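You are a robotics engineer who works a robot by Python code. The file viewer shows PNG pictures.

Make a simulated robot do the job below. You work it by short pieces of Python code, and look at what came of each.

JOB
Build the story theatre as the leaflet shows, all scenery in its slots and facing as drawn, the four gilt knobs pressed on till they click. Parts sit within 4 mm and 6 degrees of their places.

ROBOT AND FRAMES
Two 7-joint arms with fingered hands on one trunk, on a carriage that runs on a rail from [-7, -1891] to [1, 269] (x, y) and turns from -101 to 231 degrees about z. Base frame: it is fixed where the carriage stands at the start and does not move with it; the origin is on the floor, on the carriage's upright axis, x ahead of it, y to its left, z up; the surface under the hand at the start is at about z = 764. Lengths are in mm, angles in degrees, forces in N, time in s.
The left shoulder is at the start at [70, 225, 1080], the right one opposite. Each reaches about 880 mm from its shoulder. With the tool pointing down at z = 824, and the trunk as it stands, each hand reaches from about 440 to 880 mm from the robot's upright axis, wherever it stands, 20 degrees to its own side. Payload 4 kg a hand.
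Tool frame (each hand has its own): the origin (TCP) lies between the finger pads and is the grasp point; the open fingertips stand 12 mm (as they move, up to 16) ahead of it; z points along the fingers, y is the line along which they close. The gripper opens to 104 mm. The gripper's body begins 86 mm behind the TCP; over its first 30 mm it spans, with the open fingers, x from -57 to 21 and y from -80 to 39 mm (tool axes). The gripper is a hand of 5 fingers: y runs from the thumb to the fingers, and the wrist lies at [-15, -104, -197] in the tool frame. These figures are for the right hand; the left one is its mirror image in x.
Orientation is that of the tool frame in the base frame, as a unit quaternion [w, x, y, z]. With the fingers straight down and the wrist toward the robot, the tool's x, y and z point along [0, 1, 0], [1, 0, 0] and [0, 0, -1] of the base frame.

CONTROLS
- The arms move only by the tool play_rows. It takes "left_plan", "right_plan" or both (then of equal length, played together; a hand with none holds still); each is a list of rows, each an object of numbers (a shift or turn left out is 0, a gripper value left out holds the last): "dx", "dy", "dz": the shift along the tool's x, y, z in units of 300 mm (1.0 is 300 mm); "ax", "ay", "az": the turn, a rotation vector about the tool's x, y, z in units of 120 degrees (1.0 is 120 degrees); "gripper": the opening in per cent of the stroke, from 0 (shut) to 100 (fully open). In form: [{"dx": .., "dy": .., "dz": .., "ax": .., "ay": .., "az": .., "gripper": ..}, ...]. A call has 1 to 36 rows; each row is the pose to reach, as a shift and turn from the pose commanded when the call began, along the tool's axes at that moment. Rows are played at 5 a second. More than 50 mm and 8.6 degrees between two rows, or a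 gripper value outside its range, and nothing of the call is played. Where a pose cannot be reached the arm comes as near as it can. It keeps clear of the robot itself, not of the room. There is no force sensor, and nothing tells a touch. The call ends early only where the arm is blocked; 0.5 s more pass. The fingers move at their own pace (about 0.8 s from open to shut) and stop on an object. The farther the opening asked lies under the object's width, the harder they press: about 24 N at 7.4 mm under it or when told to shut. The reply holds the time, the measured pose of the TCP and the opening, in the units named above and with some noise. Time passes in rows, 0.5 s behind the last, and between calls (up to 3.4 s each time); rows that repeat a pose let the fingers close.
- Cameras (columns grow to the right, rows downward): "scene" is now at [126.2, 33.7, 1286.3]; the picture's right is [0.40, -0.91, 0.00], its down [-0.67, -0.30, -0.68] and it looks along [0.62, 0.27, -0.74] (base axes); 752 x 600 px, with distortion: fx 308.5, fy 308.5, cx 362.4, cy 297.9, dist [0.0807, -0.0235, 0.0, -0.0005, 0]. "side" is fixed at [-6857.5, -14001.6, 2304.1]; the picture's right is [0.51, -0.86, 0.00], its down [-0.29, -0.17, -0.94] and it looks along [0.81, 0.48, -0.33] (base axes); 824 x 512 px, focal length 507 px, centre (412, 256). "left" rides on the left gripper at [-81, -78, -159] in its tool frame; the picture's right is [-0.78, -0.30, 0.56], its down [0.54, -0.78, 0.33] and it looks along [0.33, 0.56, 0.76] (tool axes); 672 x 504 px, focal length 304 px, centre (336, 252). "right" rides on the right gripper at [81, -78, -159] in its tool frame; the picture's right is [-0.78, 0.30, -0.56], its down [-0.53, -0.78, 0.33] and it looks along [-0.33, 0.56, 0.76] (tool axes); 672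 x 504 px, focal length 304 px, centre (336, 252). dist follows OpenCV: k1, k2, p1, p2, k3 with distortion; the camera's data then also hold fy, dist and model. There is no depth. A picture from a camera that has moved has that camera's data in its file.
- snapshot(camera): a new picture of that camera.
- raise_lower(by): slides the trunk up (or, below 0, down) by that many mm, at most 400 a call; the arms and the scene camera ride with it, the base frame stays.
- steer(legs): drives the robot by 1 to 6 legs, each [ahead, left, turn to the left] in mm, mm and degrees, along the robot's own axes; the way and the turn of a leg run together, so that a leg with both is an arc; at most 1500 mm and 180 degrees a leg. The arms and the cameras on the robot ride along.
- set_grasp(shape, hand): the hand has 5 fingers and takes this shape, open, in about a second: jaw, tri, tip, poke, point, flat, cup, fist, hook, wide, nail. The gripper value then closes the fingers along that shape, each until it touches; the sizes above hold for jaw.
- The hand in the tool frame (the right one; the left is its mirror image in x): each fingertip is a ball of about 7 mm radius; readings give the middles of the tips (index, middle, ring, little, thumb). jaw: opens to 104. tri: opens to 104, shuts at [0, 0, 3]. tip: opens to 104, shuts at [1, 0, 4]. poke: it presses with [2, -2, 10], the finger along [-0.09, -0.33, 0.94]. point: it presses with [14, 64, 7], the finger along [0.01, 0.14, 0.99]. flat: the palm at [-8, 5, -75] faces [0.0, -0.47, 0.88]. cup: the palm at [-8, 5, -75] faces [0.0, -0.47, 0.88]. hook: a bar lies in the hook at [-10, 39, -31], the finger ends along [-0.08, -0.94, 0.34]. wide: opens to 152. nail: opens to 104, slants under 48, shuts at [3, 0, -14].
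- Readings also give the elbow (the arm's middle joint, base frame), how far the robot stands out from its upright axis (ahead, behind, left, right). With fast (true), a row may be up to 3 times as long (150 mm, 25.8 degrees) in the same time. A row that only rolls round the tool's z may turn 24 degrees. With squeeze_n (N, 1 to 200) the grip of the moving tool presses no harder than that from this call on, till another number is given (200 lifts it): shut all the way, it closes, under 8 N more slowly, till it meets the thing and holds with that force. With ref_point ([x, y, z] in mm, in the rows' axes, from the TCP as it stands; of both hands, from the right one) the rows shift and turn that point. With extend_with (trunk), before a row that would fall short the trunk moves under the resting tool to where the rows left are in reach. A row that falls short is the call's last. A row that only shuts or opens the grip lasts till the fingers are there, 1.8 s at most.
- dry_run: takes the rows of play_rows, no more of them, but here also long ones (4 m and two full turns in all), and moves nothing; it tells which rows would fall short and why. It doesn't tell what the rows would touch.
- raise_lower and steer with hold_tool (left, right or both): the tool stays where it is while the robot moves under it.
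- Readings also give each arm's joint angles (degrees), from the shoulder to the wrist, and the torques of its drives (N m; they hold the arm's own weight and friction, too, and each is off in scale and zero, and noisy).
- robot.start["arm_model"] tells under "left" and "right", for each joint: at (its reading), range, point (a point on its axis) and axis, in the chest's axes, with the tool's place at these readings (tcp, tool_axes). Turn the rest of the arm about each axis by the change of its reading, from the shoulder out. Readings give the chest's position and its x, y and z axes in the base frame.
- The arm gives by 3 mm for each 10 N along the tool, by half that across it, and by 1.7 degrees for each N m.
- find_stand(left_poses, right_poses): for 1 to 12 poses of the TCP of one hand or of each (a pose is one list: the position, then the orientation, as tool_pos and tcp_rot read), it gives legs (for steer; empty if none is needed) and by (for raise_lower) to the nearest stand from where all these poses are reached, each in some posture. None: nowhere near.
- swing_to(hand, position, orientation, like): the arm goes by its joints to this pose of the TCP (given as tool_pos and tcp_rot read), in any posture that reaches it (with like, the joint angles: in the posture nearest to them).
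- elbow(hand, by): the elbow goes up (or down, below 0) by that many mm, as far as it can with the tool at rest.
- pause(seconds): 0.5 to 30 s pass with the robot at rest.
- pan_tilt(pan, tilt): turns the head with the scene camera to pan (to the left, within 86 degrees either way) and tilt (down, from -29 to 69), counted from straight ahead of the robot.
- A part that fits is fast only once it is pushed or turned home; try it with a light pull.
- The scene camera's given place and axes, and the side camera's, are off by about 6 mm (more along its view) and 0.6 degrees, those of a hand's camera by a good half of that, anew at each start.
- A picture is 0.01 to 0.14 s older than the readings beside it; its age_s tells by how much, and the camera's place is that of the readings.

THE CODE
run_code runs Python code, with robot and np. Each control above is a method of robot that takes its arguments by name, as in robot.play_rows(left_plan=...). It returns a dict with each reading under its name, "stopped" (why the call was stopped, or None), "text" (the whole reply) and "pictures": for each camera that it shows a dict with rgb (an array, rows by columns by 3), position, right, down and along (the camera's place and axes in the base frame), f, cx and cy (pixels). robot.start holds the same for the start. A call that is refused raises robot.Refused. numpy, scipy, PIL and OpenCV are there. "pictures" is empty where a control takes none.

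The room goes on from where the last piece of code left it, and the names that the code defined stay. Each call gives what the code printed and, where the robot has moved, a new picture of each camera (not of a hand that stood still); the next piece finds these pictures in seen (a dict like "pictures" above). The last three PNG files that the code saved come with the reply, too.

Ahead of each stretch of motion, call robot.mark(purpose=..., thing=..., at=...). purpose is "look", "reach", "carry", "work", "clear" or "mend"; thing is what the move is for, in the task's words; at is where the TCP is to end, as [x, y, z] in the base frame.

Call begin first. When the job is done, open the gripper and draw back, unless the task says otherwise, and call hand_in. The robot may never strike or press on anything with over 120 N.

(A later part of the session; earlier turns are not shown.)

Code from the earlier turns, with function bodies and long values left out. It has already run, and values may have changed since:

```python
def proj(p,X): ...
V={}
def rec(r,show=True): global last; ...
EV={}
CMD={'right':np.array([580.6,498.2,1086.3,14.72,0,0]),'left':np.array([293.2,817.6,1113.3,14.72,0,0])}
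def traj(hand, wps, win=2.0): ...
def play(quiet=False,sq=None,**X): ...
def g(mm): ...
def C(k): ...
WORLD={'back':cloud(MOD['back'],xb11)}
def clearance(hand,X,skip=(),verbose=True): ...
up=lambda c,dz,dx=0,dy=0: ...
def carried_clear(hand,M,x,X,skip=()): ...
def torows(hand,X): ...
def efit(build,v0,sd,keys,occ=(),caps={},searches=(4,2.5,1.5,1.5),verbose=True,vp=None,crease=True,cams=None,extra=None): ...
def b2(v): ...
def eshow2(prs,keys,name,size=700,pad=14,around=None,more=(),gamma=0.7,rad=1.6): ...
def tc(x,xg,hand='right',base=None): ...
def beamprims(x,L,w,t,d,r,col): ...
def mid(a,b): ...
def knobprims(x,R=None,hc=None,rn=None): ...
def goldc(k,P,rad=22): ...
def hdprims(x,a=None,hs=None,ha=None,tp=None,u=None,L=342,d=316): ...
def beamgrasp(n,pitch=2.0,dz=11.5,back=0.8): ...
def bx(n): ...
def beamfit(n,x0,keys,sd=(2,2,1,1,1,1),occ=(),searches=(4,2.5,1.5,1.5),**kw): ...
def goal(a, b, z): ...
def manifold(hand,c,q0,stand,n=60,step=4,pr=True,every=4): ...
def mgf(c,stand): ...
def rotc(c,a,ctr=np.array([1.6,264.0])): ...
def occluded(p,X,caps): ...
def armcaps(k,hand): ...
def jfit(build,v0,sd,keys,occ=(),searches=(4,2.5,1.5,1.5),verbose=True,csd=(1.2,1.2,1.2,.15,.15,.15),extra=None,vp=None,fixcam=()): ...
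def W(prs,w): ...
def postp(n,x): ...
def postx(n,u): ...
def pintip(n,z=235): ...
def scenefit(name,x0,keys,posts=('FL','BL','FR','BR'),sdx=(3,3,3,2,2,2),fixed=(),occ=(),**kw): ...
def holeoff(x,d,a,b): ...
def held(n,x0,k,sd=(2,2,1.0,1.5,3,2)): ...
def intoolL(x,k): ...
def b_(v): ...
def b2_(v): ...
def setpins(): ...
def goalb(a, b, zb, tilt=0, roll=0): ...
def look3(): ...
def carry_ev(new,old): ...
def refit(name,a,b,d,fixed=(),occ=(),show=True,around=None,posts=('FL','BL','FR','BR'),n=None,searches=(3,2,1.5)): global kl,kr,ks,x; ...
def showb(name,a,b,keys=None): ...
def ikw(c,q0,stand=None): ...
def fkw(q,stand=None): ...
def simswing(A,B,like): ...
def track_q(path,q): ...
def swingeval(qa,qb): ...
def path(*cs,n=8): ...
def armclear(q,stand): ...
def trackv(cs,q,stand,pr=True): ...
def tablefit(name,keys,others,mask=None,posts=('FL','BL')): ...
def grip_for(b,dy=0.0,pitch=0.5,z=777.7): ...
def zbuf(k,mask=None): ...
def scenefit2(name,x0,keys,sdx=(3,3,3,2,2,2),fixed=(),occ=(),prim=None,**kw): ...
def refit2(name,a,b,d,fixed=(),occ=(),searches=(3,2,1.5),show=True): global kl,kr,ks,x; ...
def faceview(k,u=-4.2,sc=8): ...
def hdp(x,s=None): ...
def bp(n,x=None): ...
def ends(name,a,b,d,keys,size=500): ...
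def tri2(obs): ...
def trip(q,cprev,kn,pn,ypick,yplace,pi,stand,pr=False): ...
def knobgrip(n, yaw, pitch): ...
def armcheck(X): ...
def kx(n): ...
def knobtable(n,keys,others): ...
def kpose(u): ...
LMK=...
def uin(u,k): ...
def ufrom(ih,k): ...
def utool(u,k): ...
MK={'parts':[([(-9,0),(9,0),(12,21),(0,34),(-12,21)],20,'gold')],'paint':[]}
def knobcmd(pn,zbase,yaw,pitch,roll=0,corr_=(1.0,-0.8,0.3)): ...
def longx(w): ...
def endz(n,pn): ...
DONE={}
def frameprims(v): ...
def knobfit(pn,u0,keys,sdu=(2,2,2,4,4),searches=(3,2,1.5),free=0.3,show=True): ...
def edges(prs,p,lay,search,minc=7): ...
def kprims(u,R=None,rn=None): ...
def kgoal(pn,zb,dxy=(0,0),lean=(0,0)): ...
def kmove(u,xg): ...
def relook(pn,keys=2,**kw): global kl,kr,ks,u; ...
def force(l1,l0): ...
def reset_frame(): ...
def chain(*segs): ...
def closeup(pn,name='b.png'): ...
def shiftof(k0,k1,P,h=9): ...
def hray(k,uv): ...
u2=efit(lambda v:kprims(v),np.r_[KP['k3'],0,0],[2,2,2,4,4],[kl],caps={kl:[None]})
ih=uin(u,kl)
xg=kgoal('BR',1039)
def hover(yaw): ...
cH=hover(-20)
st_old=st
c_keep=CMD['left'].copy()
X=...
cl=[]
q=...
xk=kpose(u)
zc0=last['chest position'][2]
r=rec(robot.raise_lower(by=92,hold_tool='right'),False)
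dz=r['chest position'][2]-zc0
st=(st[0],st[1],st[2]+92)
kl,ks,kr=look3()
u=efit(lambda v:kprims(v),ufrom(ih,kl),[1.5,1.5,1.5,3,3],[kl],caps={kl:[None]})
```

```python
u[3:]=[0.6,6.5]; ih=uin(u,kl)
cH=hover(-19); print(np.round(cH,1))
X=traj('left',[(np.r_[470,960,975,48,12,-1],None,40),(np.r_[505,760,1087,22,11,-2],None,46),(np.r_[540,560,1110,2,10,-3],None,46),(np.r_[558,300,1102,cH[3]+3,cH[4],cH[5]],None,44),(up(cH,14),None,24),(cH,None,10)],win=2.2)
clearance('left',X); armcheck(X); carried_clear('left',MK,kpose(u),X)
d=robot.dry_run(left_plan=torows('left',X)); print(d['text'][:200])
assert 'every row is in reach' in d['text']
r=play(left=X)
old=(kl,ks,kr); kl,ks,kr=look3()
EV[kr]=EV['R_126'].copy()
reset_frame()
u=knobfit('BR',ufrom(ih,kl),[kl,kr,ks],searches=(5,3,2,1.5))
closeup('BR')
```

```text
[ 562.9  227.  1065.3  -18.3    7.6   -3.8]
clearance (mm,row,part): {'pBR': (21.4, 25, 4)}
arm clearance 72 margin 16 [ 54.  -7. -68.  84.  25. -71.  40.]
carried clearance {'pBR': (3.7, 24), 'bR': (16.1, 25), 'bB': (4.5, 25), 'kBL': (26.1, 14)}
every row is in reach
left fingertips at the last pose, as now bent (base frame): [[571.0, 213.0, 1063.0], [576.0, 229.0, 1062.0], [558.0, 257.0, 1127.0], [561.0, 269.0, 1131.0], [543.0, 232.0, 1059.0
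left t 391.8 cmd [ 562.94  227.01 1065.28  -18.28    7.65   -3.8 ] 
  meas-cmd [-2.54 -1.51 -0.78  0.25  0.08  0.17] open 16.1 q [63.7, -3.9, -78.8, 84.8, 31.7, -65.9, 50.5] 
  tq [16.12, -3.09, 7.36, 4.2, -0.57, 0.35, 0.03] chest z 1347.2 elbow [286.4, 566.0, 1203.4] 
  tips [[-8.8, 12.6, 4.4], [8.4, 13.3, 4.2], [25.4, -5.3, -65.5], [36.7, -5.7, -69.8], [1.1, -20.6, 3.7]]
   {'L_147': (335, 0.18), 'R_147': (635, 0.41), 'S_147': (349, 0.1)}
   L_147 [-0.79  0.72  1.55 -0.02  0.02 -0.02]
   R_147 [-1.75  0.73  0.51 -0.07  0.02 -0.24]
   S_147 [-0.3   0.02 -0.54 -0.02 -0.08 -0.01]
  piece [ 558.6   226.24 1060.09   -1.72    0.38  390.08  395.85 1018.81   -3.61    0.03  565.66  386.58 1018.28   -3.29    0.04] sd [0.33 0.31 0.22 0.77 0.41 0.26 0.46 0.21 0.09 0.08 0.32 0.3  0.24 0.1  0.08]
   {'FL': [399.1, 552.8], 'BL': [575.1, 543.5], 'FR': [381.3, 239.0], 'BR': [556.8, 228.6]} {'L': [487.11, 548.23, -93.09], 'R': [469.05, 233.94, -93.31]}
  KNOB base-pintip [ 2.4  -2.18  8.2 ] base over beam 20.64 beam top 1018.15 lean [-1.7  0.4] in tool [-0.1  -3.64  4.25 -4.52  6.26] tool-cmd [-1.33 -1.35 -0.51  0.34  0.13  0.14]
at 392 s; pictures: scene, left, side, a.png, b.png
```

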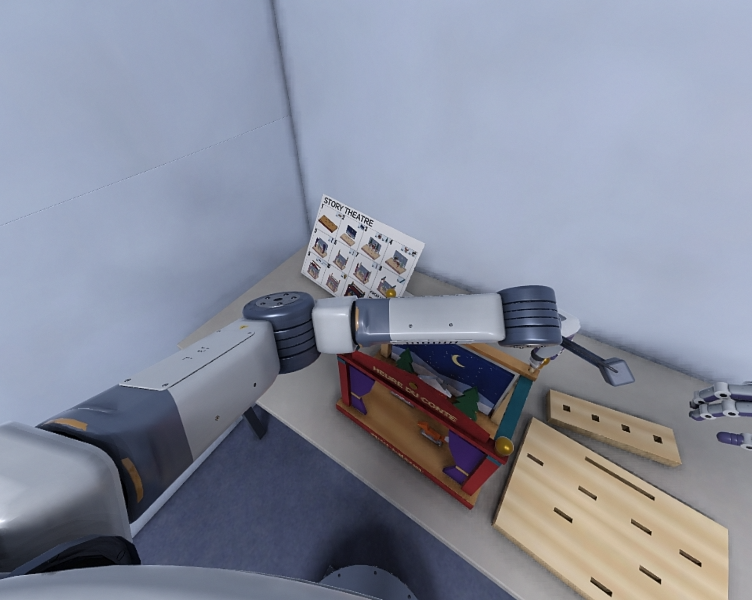

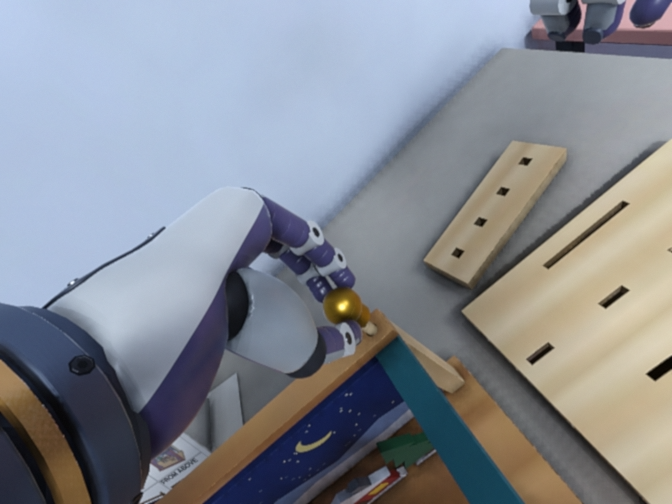

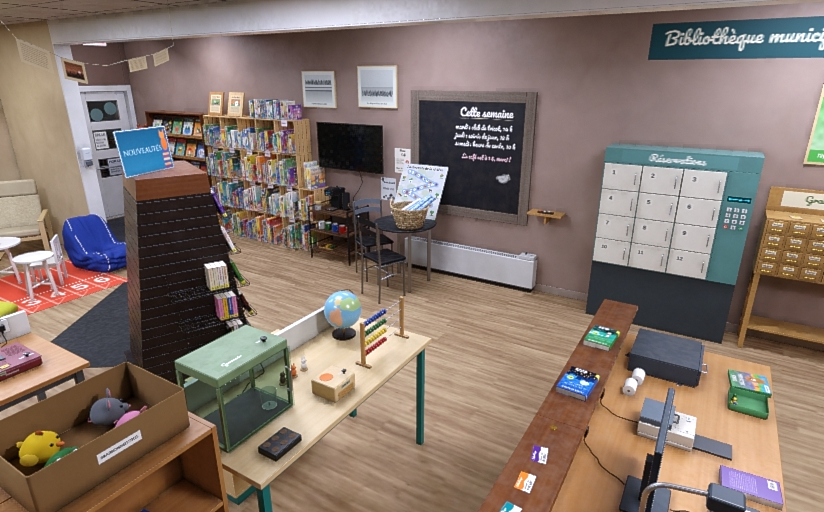

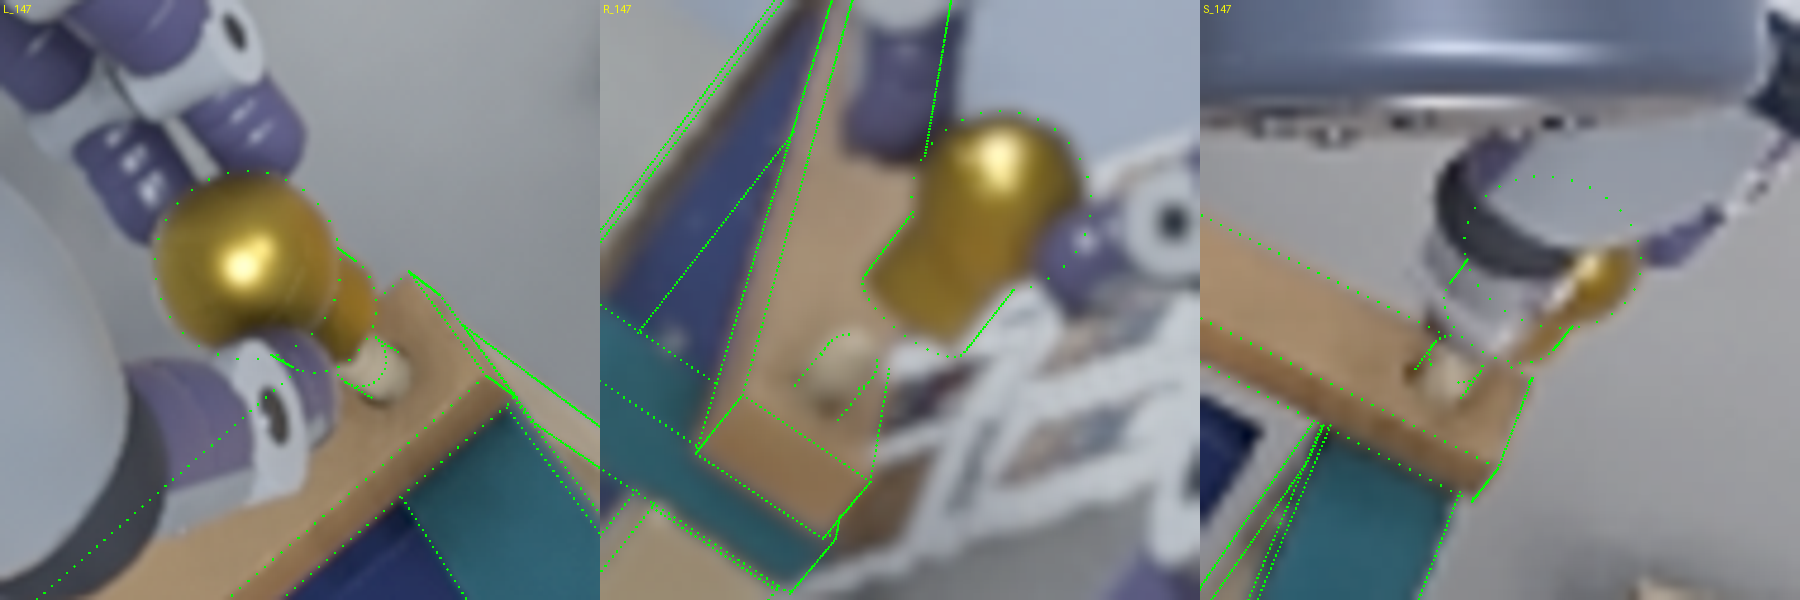

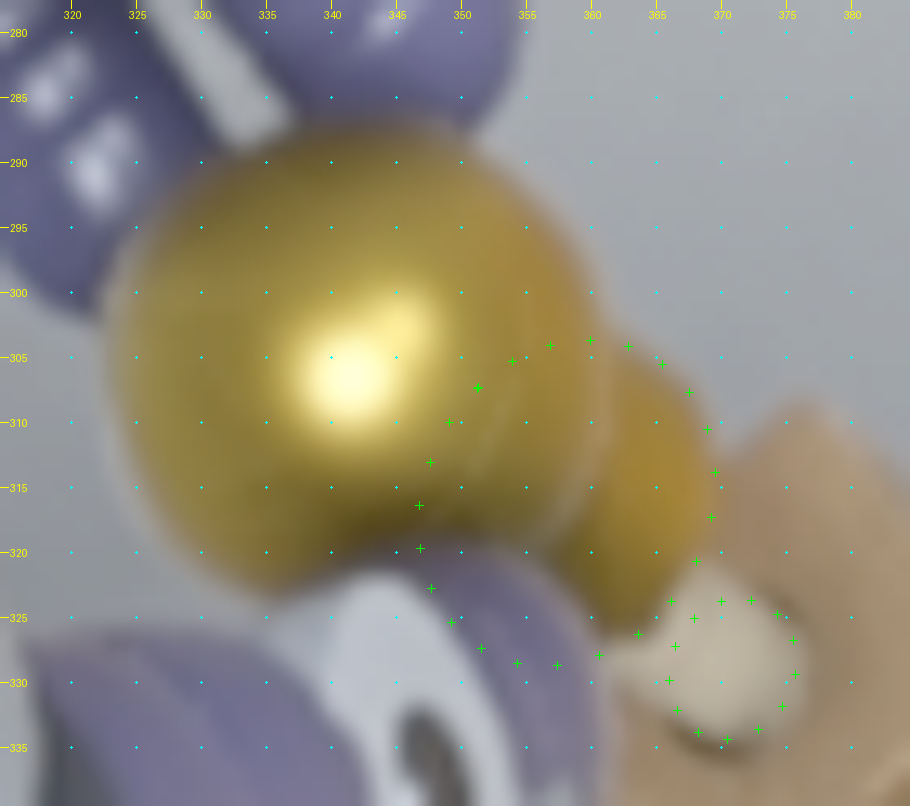

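```python
c1=kmove(u,kgoal('BR',1033.5)); c1[3]=CMD['left'][3]
print(np.round(c1-CMD['left'],2))
X=traj('left',[(c1,None,4)],win=0.6); print(len(X))
robot.mark(purpose='carry',thing='fourth gilt knob',at=[float(v) for v in c1[:3]])
r=play(left=X); l0=last
reset_frame(); relook('BR',keys=3); closeup('BR')
```

```text
[-1.6   2.36 -5.42  0.   -1.51 -0.91]
3
left t 392.8 cmd [ 561.34  229.36 1059.86  -18.28    6.14   -4.7 ] 
  meas-cmd [-1.94 -1.16 -2.16  0.02  0.16  0.29] open 16.1 q [67.9, -3.0, -83.4, 84.2, 36.7, -63.0, 53.5] 
  tq [15.74, -2.23, 7.05, 3.8, -0.74, 0.42, 0.12] chest z 1345.8 elbow [295.2, 576.7, 1220.6] 
  tips [[-8.8, 12.6, 4.4], [8.4, 13.3, 4.2], [25.4, -5.3, -65.5], [36.7, -5.7, -69.8], [1.1, -20.6, 3.7]]
   {'L_148': (320, 0.19), 'R_148': (637, 0.41), 'S_148': (384, 0.11)}
   L_148 [-0.65  0.03  1.22 -0.12 -0.01  0.06]
   R_148 [-1.67  0.84  0.49 -0.08  0.02 -0.21]
   S_148 [ 0.    0.08 -0.86 -0.02 -0.06 -0.04]
  piece [ 556.41  227.69 1054.     -0.74   -0.3   390.01  396.06 1018.84   -3.63    0.04  565.61  386.66 1018.27   -3.31    0.05] sd [0.32 0.3  0.22 0.77 0.52 0.26 0.46 0.2  0.08 0.08 0.35 0.3  0.25 0.11 0.08]
   {'FL': [399.2, 552.8], 'BL': [575.2, 543.4], 'FR': [381.2, 239.1], 'BR': [556.7, 228.6]} {'L': [487.19, 548.19, -93.09], 'R': [468.98, 234.02, -93.34]}
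  KNOB base-pintip [-0.02 -0.97  2.1 ] base over beam 14.57 beam top 1018.13 lean [-0.7 -0.3] in tool [ 0.12 -3.62  4.43 -4.39  5.58] tool-cmd [-1.91 -2.43 -1.06 -0.04  0.24  0.24]
at 393 s; pictures: scene, left, side, a.png, b.png
```

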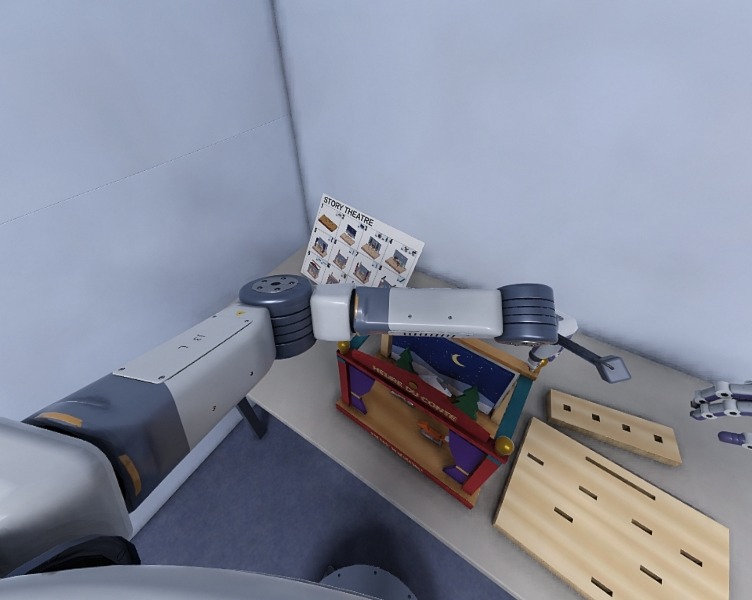

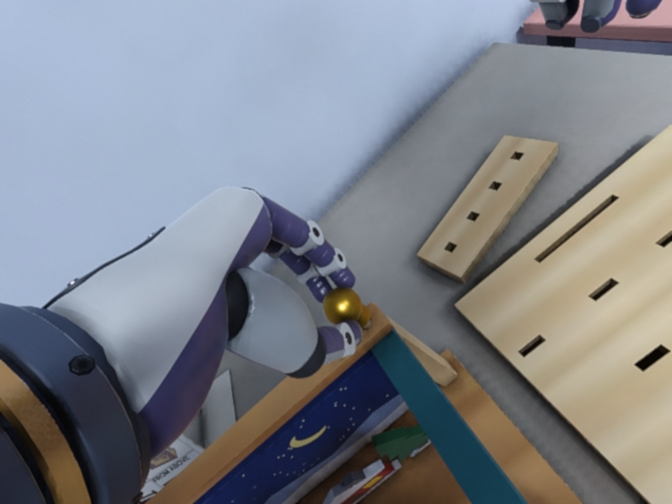

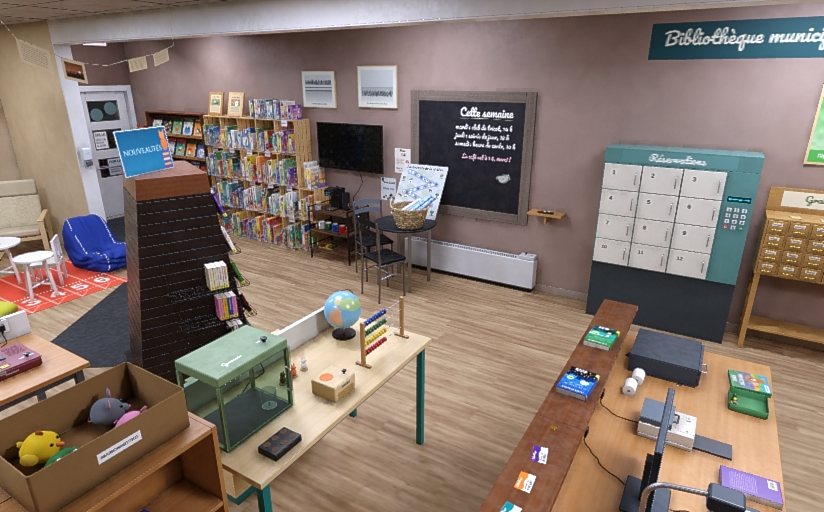

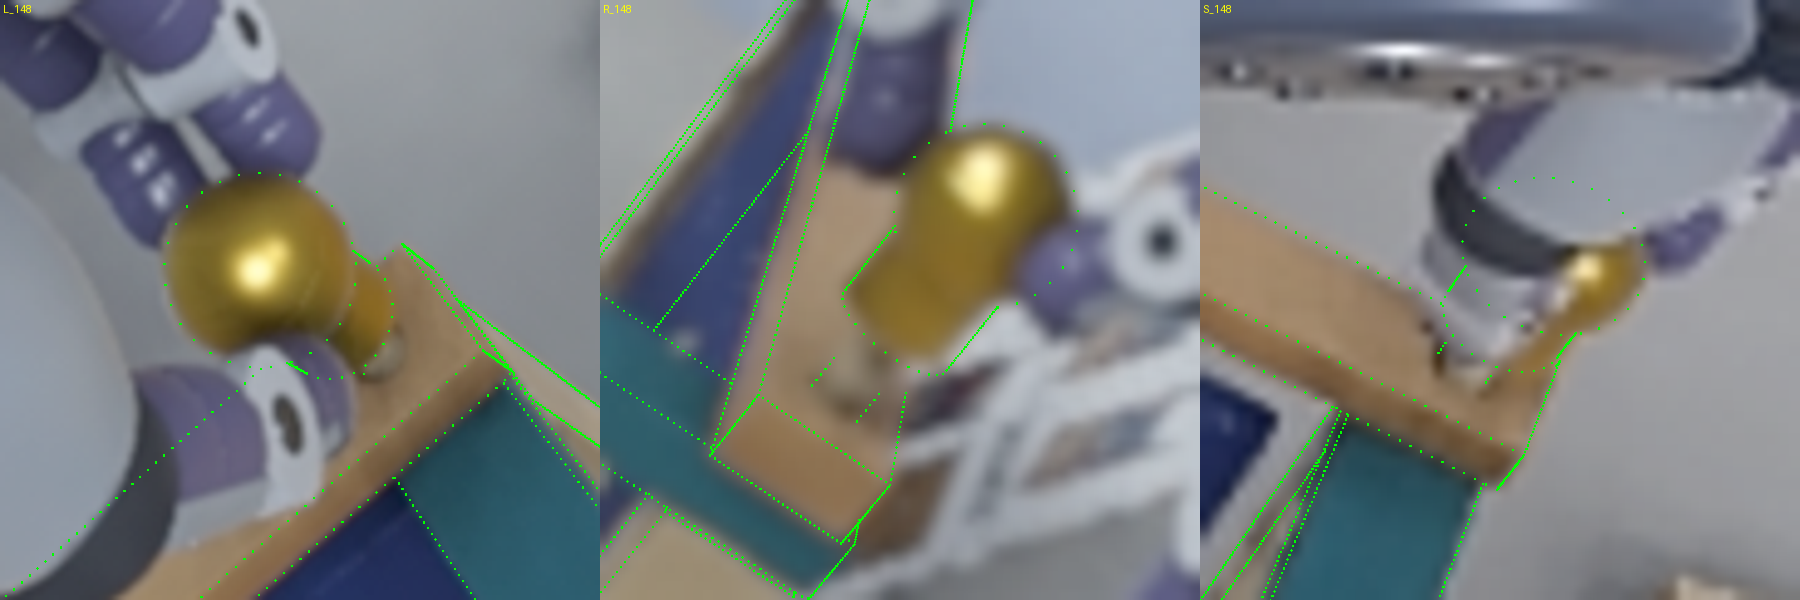

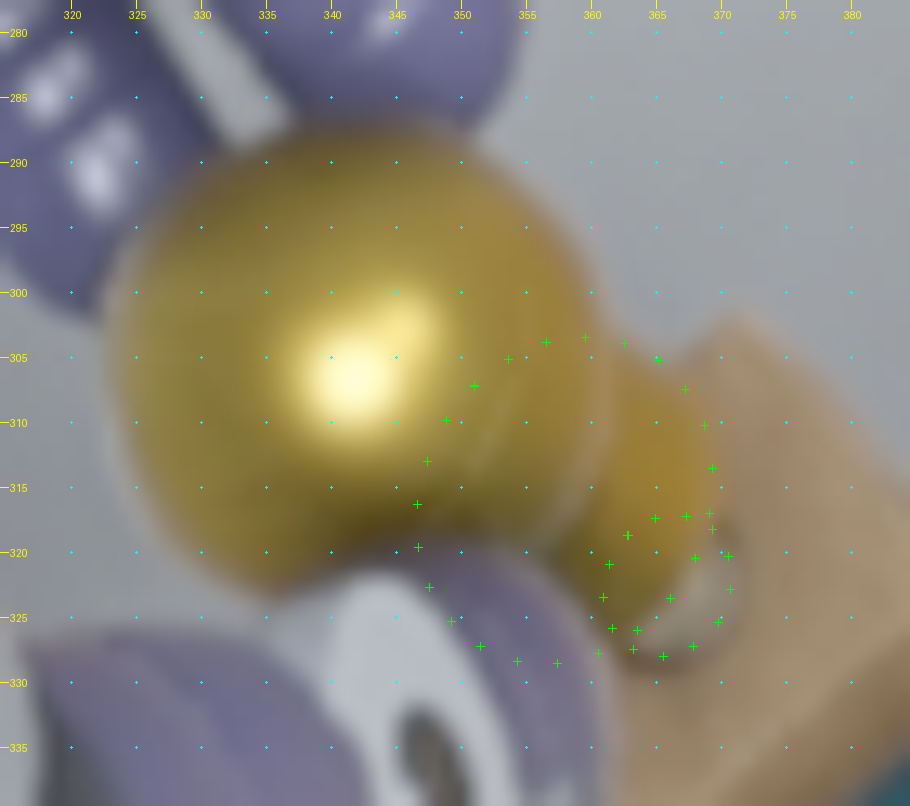

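```python
c0=CMD['left'].copy(); c1=up(c0,-0.8,0.0,1.0); c2=up(c0,-7.5,0.0,1.0)
X=traj('left',[(c1,None,1.5),(c2,None,2.2)],win=0.3); print(np.round(X,1))
robot.mark(purpose='carry',thing='fourth gilt knob',at=[float(v) for v in c2[:3]])
r=play(left=X); print('force',force(last,l0))
reset_frame(); relook('BR',keys=3); closeup('BR')
```

```text
[[ 561.3  230.2 1059.2  -18.3    6.1   -4.7    0. ]
 [ 561.3  230.4 1057.6  -18.3    6.1   -4.7    0. ]
 [ 561.3  230.4 1055.7  -18.3    6.1   -4.7    0. ]
 [ 561.3  230.4 1053.9  -18.3    6.1   -4.7    0. ]
 [ 561.3  230.4 1052.4  -18.3    6.1   -4.7    0. ]]
left t 394.2 cmd [ 561.34  230.36 1052.36  -18.28    6.14   -4.7 ] 
  meas-cmd [-2.44  0.04 -1.06  0.02  0.16  0.29] open 16.1 q [70.0, -2.6, -87.0, 83.8, 38.0, -60.4, 56.2] 
  tq [16.0, -2.44, 7.09, 2.99, -0.72, 0.5, 0.03] chest z 1346.5 elbow [297.7, 575.8, 1231.0] 
  tips [[-8.8, 12.6, 4.4], [8.4, 13.3, 4.2], [25.4, -5.3, -65.5], [36.7, -5.7, -69.8], [1.1, -20.6, 3.7]]
force [ 2.9 -1.4 -1.3]
   {'L_149': (321, 0.19), 'R_149': (634, 0.4), 'S_149': (396, 0.12)}
   L_149 [-0.57  0.42  1.01 -0.04  0.04 -0.02]
   R_149 [-1.73  0.78  0.57 -0.09  0.01 -0.22]
   S_149 [-0.29  0.14 -0.82 -0.03 -0.08 -0.02]
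  piece [ 557.12  229.27 1047.15   -2.2    -0.79  389.98  396.01 1018.76   -3.58    0.05  565.75  386.67 1018.27   -3.32    0.04] sd [0.32 0.29 0.22 1.34 0.8  0.26 0.45 0.21 0.08 0.08 0.34 0.29 0.25 0.11 0.08]
   {'FL': [399.1, 552.8], 'BL': [575.1, 543.5], 'FR': [381.3, 239.1], 'BR': [556.7, 228.5]} {'L': [487.1, 548.25, -93.07], 'R': [468.99, 234.0, -93.37]}
  KNOB base-pintip [ 1.26  0.46 -4.74] base over beam 7.71 beam top 1018.15 lean [-2.2 -0.8] in tool [ 0.16 -3.45  4.62 -4.38  4.06] tool-cmd [-1.39 -1.82 -0.24 -0.02  0.27  0.24]
at 394 s; pictures: scene, left, side, a.png, b.png
```

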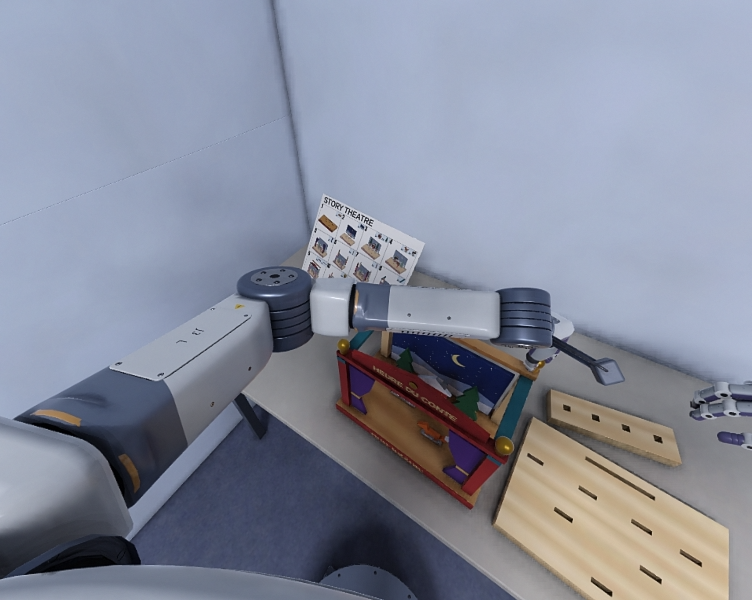

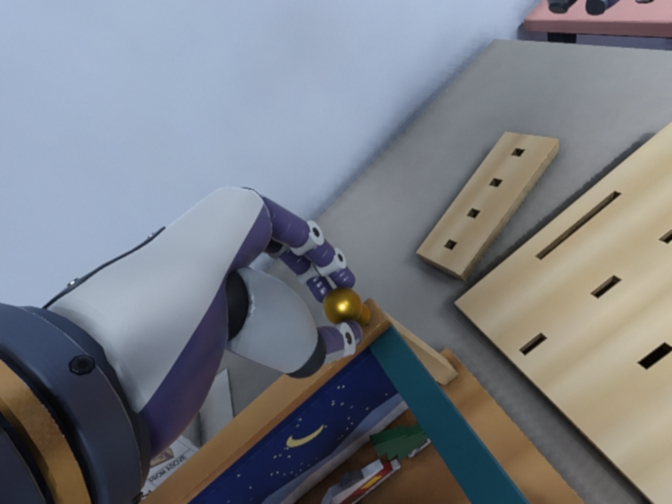

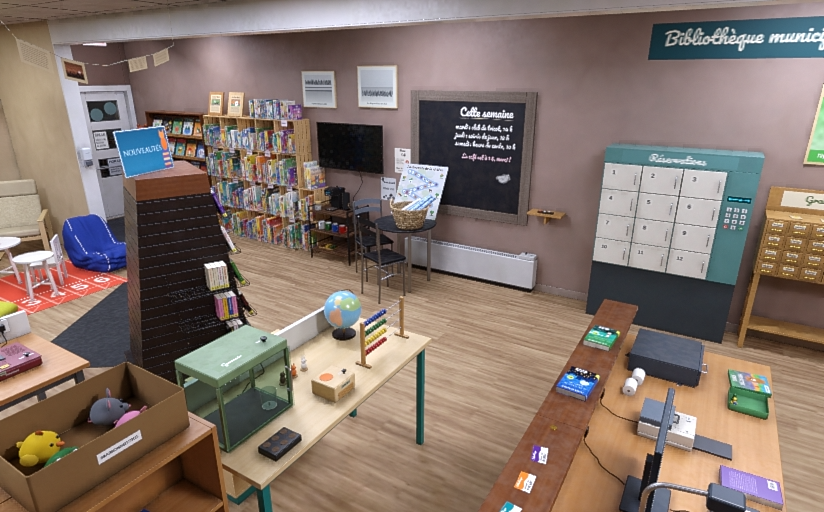

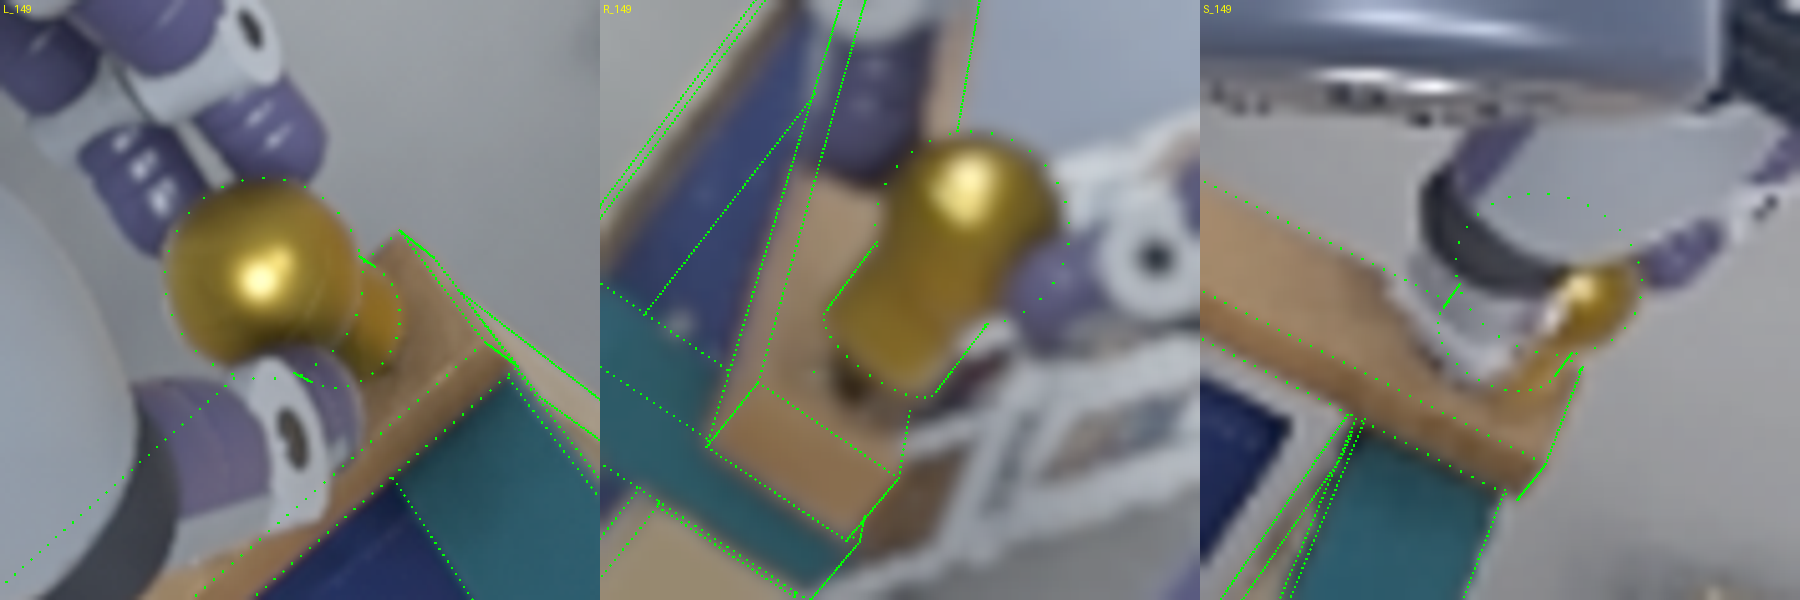

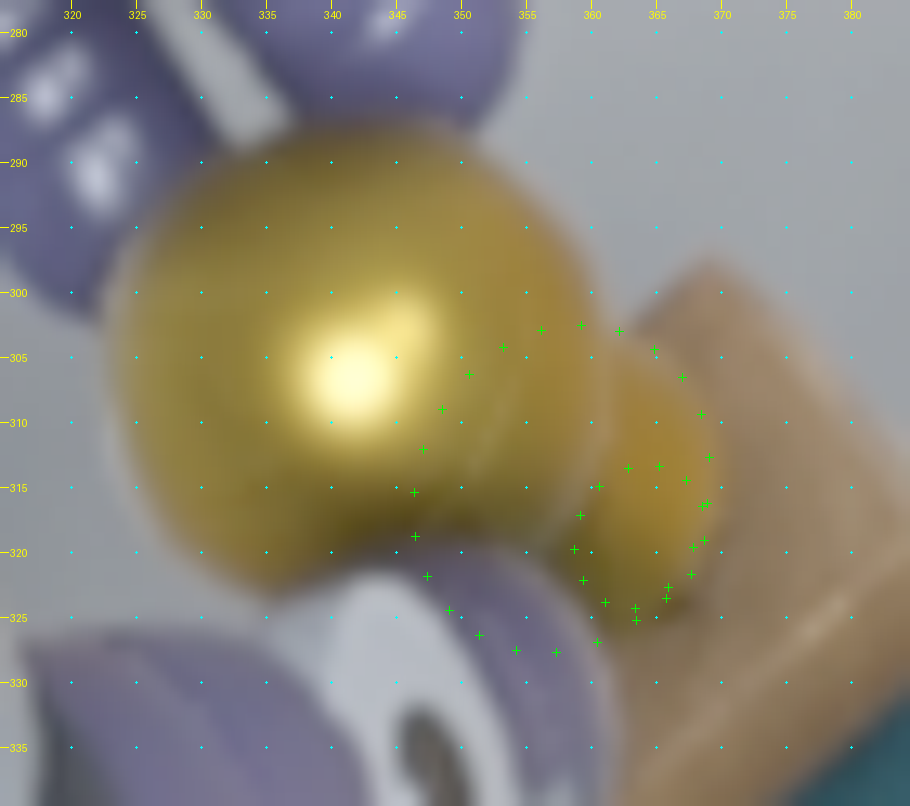

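```python
c0=CMD['left'].copy(); zseat=c0[2]-7.71
cp=up(c0,0,-0.6,-0.5); cp[2]=zseat-8.5
X=traj('left',[(np.r_[cp[:2],zseat+1,cp[3:]],None,3.5),(cp,None,2.5)],win=0.4); print(np.round(X,1))
robot.mark(purpose='work',thing='fourth gilt knob',at=[float(v) for v in cp[:3]])
l0=last
r=play(left=X,sq=18); print('force',force(last,l0))
reset_frame(); relook('BR',keys=3); kpress=(kl,ks,kr)
```

```text
[[ 561.1  230.2 1050.   -18.3    6.1   -4.7    0. ]
 [ 560.9  230.  1047.   -18.3    6.1   -4.7    0. ]
 [ 560.7  229.9 1044.4  -18.3    6.1   -4.7    0. ]
 [ 560.7  229.9 1042.2  -18.3    6.1   -4.7    0. ]
 [ 560.7  229.9 1040.   -18.3    6.1   -4.7    0. ]
 [ 560.7  229.9 1037.8  -18.3    6.1   -4.7    0. ]
 [ 560.7  229.9 1036.1  -18.3    6.1   -4.7    0. ]]
left t 395.7 cmd [ 560.74  229.86 1036.15  -18.28    6.14   -4.7 ] 
  meas-cmd [-2.64 -1.46  5.95 -0.05  0.74  0.3 ] open 14.9 q [68.9, -2.7, -87.4, 83.3, 36.5, -59.4, 56.4] 
  tq [10.91, -1.47, 2.36, 1.14, 0.12, -0.45, 0.03] chest z 1347.6 elbow [294.7, 577.0, 1227.2] 
  tips [[-8.8, 12.6, 4.4], [8.4, 13.3, 4.2], [25.4, -5.3, -65.5], [36.7, -5.7, -69.8], [1.5, -18.0, 1.3]]
force [  1.4  -1.9 -12.3]
   {'L_150': (322, 0.17), 'R_150': (637, 0.39), 'S_150': (377, 0.12)}
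   L_150 [-0.8   0.03  0.74  0.01  0.01 -0.01]
   R_150 [-1.19  1.94  1.59 -0.01 -0.03 -0.25]
   S_150 [-0.41  0.15 -0.82 -0.03 -0.1  -0.03]
  piece [ 556.59  227.65 1039.85   -1.65  -10.39  390.13  395.98 1018.79   -3.55    0.05  565.79  386.32 1018.27   -3.2     0.01] sd [0.34 0.28 0.25 1.34 0.54 0.26 0.45 0.21 0.08 0.08 0.33 0.29 0.25 0.11 0.08]
   {'FL': [399.0, 552.8], 'BL': [574.9, 543.5], 'FR': [381.5, 239.0], 'BR': [556.9, 228.1]} {'L': [486.99, 548.27, -93.07], 'R': [469.2, 233.74, -93.45]}
  KNOB base-pintip [  0.27  -4.28 -11.69] base over beam 0.66 beam top 1018.25 lean [ -1.6 -10.4] in tool [-0.5  -2.81  3.12  4.86  1.94] tool-cmd [-1.61 -2.27  7.08 -0.08  0.69  0.22]
at 396 s; pictures: scene, left, side, a.png
```

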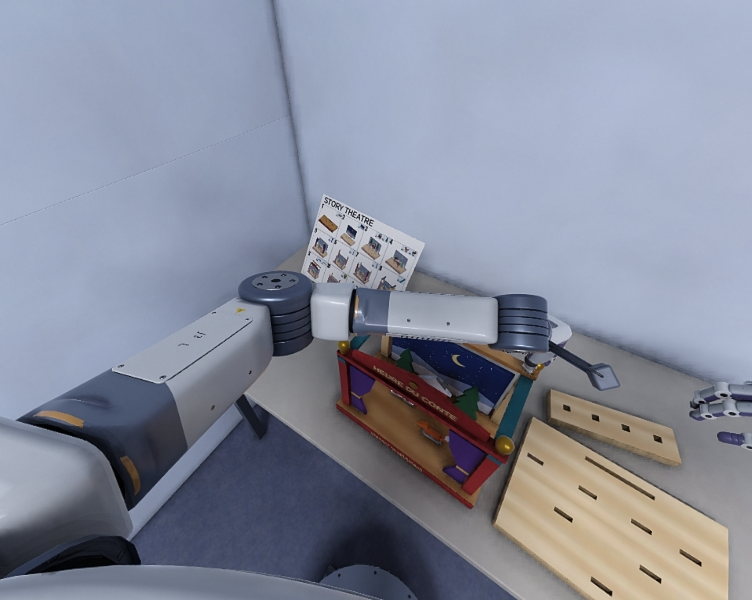

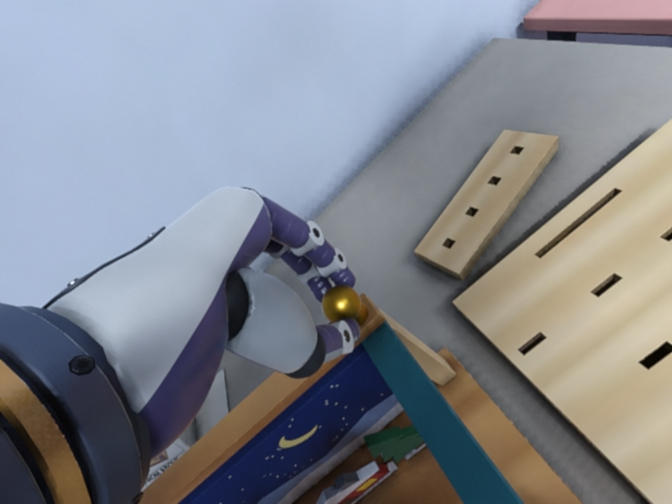

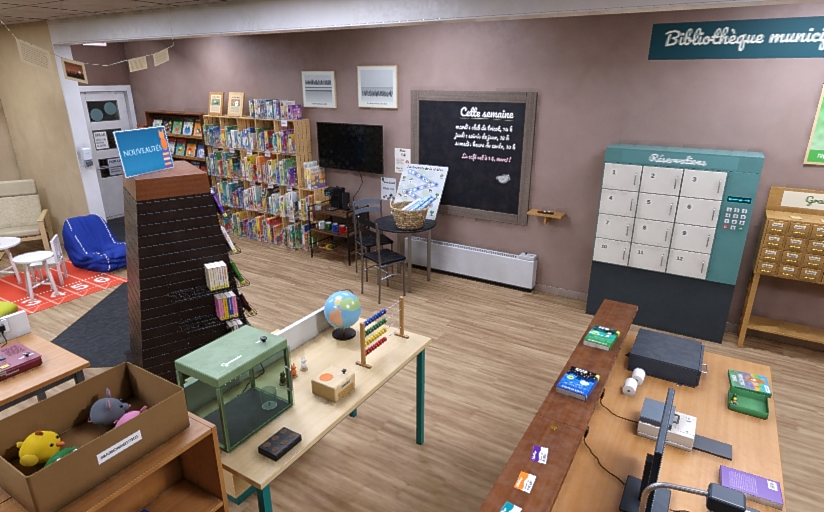

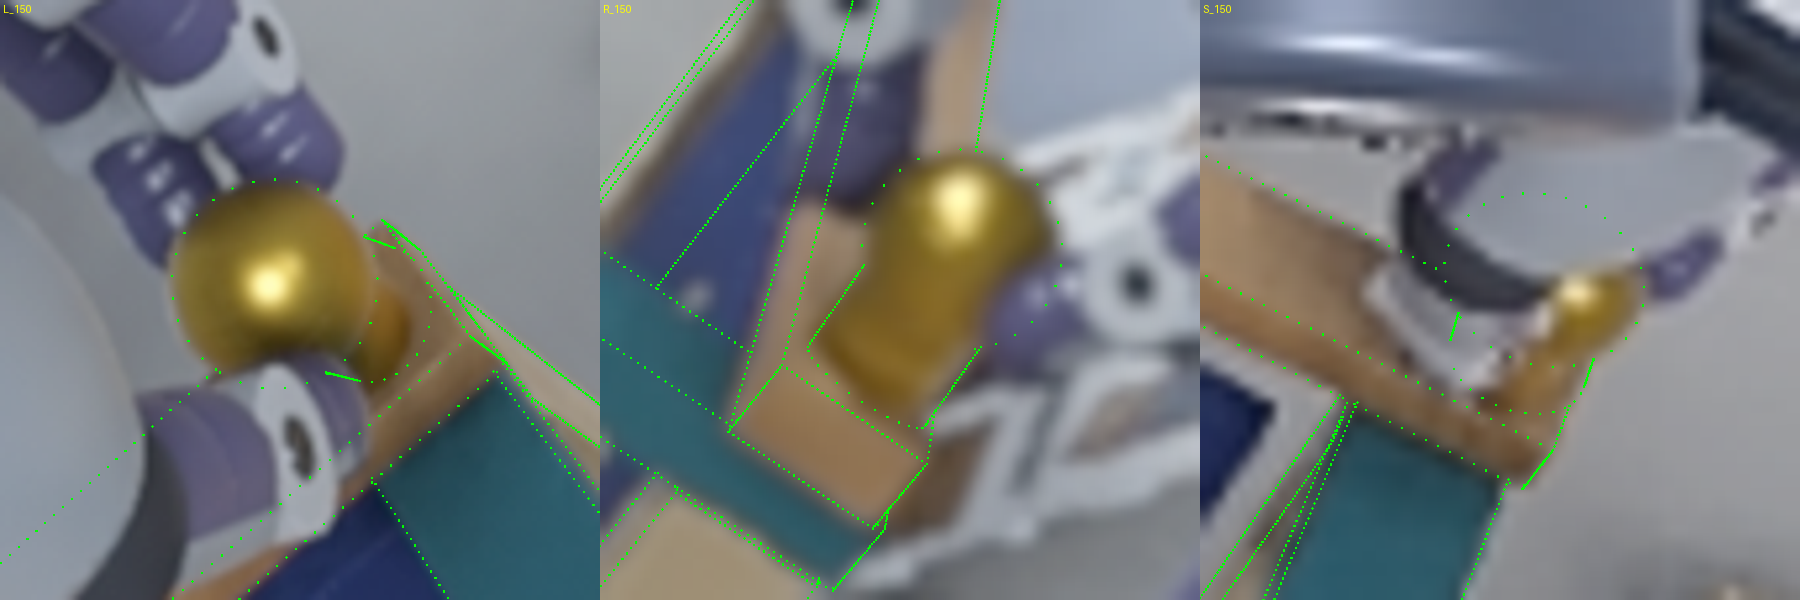

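```python
u[3:]=0
cq=CMD['left'].copy(); cq[2]=zseat+4
X=traj('left',[(cq,None,3.5)],win=0.4); print(np.round(X[:,2],1))
robot.mark(purpose='work',thing='fourth gilt knob',at=[float(v) for v in cq[:3]])
r=play(left=X); print('force',force(last,l0))
old=(kl,ks,kr); ih=uin(u,kl); kl,ks,kr=look3(); carry_ev((kl,ks,kr),old)
for nm,P in (('ball',np.r_[556.6,228,1042]),('beam end',np.r_[556,216,1012]),('teal',np.r_[530,232,1000]),('post',np.r_[556,222,960])):
    try: print(nm,shiftof(kpress[2],kr,P,10))
    except Exception as e: print(nm,e)
from PIL import Image
def pair(keys,P,h,fn,z=10):
    ims=[]
    for k in keys:
        c=proj(C(k),np.array([P]))[0]; x0,y0=int(c[0])-h,int(c[1])-h
        a=np.clip(V[k]['rgb'],0,255).astype(np.uint8)[max(y0,0):y0+2*h,max(x0,0):x0+2*h]
        ims.append(np.array(Image.fromarray(a).resize((2*h*z,2*h*z),Image.BICUBIC)))
    Image.fromarray(np.hstack(ims)).save(fn)
pair([kpress[2],kr],[556,224,1020],40,'b.png',z=9)
```

```text
[1038.9 1042.4 1045.9 1048.6]
left t 396.8 cmd [ 560.74  229.86 1048.65  -18.28    6.14   -4.7 ] 
  meas-cmd [-1.24 -1.46 -2.65  0.01  0.23  0.38] open 14.2 q [69.3, -2.7, -87.0, 83.8, 37.3, -60.3, 56.2] 
  tq [16.81, -2.8, 7.18, 3.73, -0.73, 0.65, 0.09] chest z 1346.2 elbow [296.5, 579.6, 1228.6] 
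  tips [[-8.6, 13.4, 4.6], [8.4, 13.3, 4.2], [25.4, -5.3, -65.5], [36.7, -5.7, -69.8], [0.4, -18.3, 1.3]]
force [-1.7  0.6  2.1]
ball (array([ 1.2, -2.6]), 3.8)
beam end (array([ 0.6, -2.4]), 3.2)
teal (array([ 0.6, -2. ]), 2.8)
post (array([-0.4, -0.8]), 0.6)
at 397 s; pictures: scene, left, side, b.png
```

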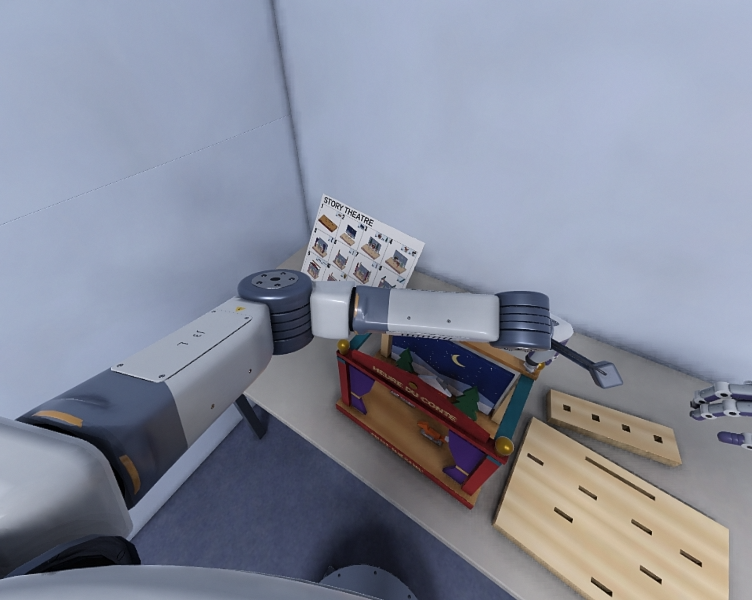

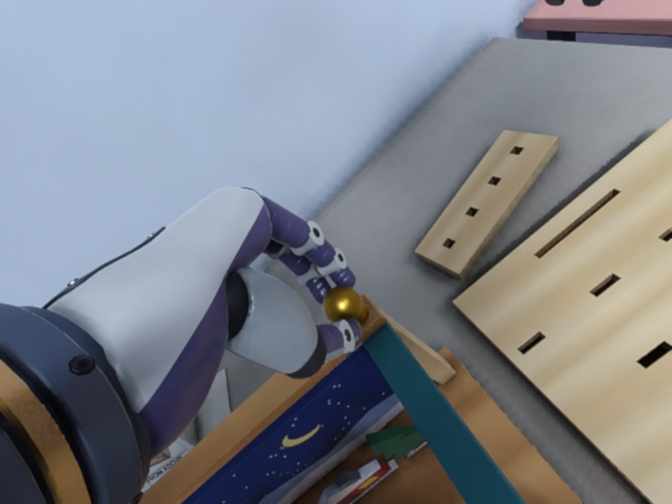

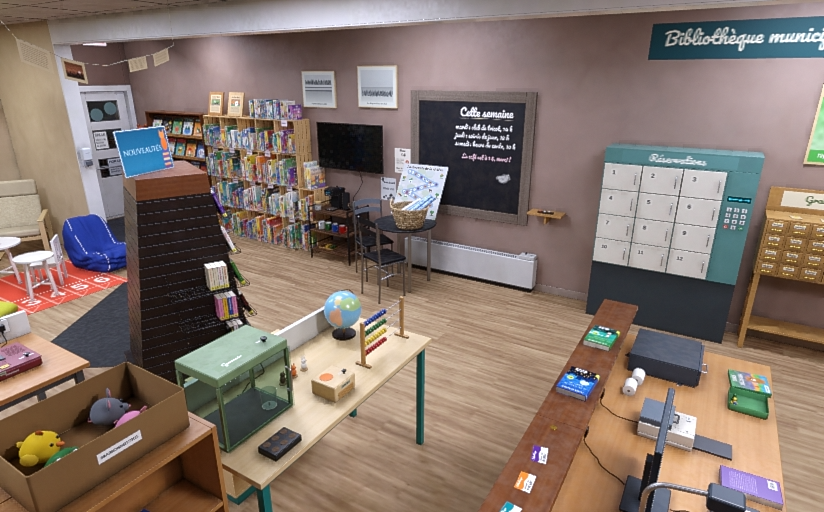

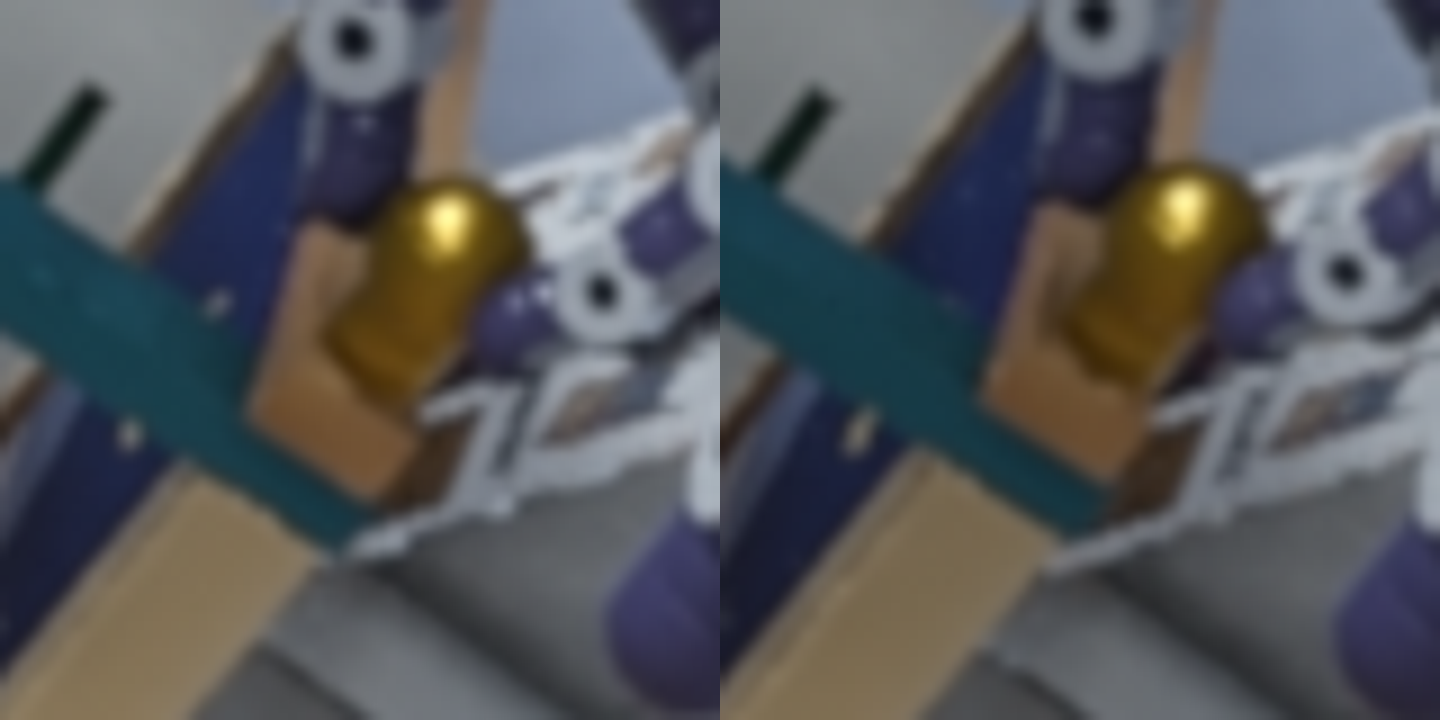

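```python
DONE['BR']=np.r_[556.6,228.3,1039.9,0,0]
WORLD['kBR']=WORLD['kBL']-WORLD['kBL'].mean(0)*[1,1,0]+[556.6,228.3,0]
cd=CMD['left'].copy(); cd[2]=zseat-2.2
cE=np.r_[400,640,1190,14,14,0]
X=chain(([(cd,None,4)],0.6),('grip',g(34),up(cd,1.8)),([(up(cd,45),None,24),(np.r_[520,330,1165,-10,10,-3],70,42),(cE,100,44)],2.2))
print(len(X)); print(np.round(X,1))
clearance('left',X); armcheck(X)
print(robot.dry_run(left_plan=torows('left',X))['text'])
```

```text
19
[[ 560.7  229.9 1047.   -18.3    6.1   -4.7    0. ]
 [ 560.7  229.9 1044.1  -18.3    6.1   -4.7    0. ]
 [ 560.7  229.9 1042.4  -18.3    6.1   -4.7    0. ]
 [ 560.7  229.9 1044.2  -18.3    6.1   -4.7   32.7]
 [ 560.7  229.9 1049.8  -18.3    6.1   -4.7   32.7]
 [ 560.6  230.2 1065.5  -18.3    6.1   -4.7   32.8]
 [ 556.7  239.8 1088.8  -17.5    6.5   -4.5   36.4]
 [ 547.4  262.6 1112.7  -15.6    7.4   -4.1   44.9]
 [ 534.8  293.5 1136.8  -13.     8.6   -3.6   56.4]
 [ 521.6  326.6 1156.4  -10.3    9.6   -3.1   66.4]
 [ 507.1  363.5 1167.1   -7.4   10.4   -2.7   73. ]
 [ 491.6  403.5 1170.9   -4.3   10.9   -2.3   77.1]
 [ 476.   443.7 1174.2   -1.2   11.5   -1.9   81. ]
 [ 460.4  483.9 1177.4    1.9   12.    -1.5   84.9]
 [ 444.9  524.1 1180.7    5.    12.5   -1.1   88.8]
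 [ 429.3  564.4 1183.9    8.1   13.    -0.7   92.7]
 [ 414.   603.8 1187.1   11.2   13.5   -0.3   96.5]
 [ 403.7  630.5 1189.2   13.3   13.9   -0.1   99.1]
 [ 400.   640.  1190.    14.    14.     0.   100. ]]
clearance (mm,row,part): {'pBR': (-1.4, 2, 4), 'bR': (22.3, 2, 4), 'bB': (10.1, 2, 4), 'kBR': (-9.2, 2, 4)}
arm clearance 91 margin 9 [ 75.  66. -71. 135.  44. -74.  65.]
every row is in reach
left fingertips at the last pose, as now bent (base frame): [[412.0, 633.0, 1188.0], [408.0, 650.0, 1189.0], [370.0, 657.0, 1252.0], [365.0, 668.0, 1256.0], [380.0, 634.0, 1184.0]]
at 397 s; pictures: scene, side
```

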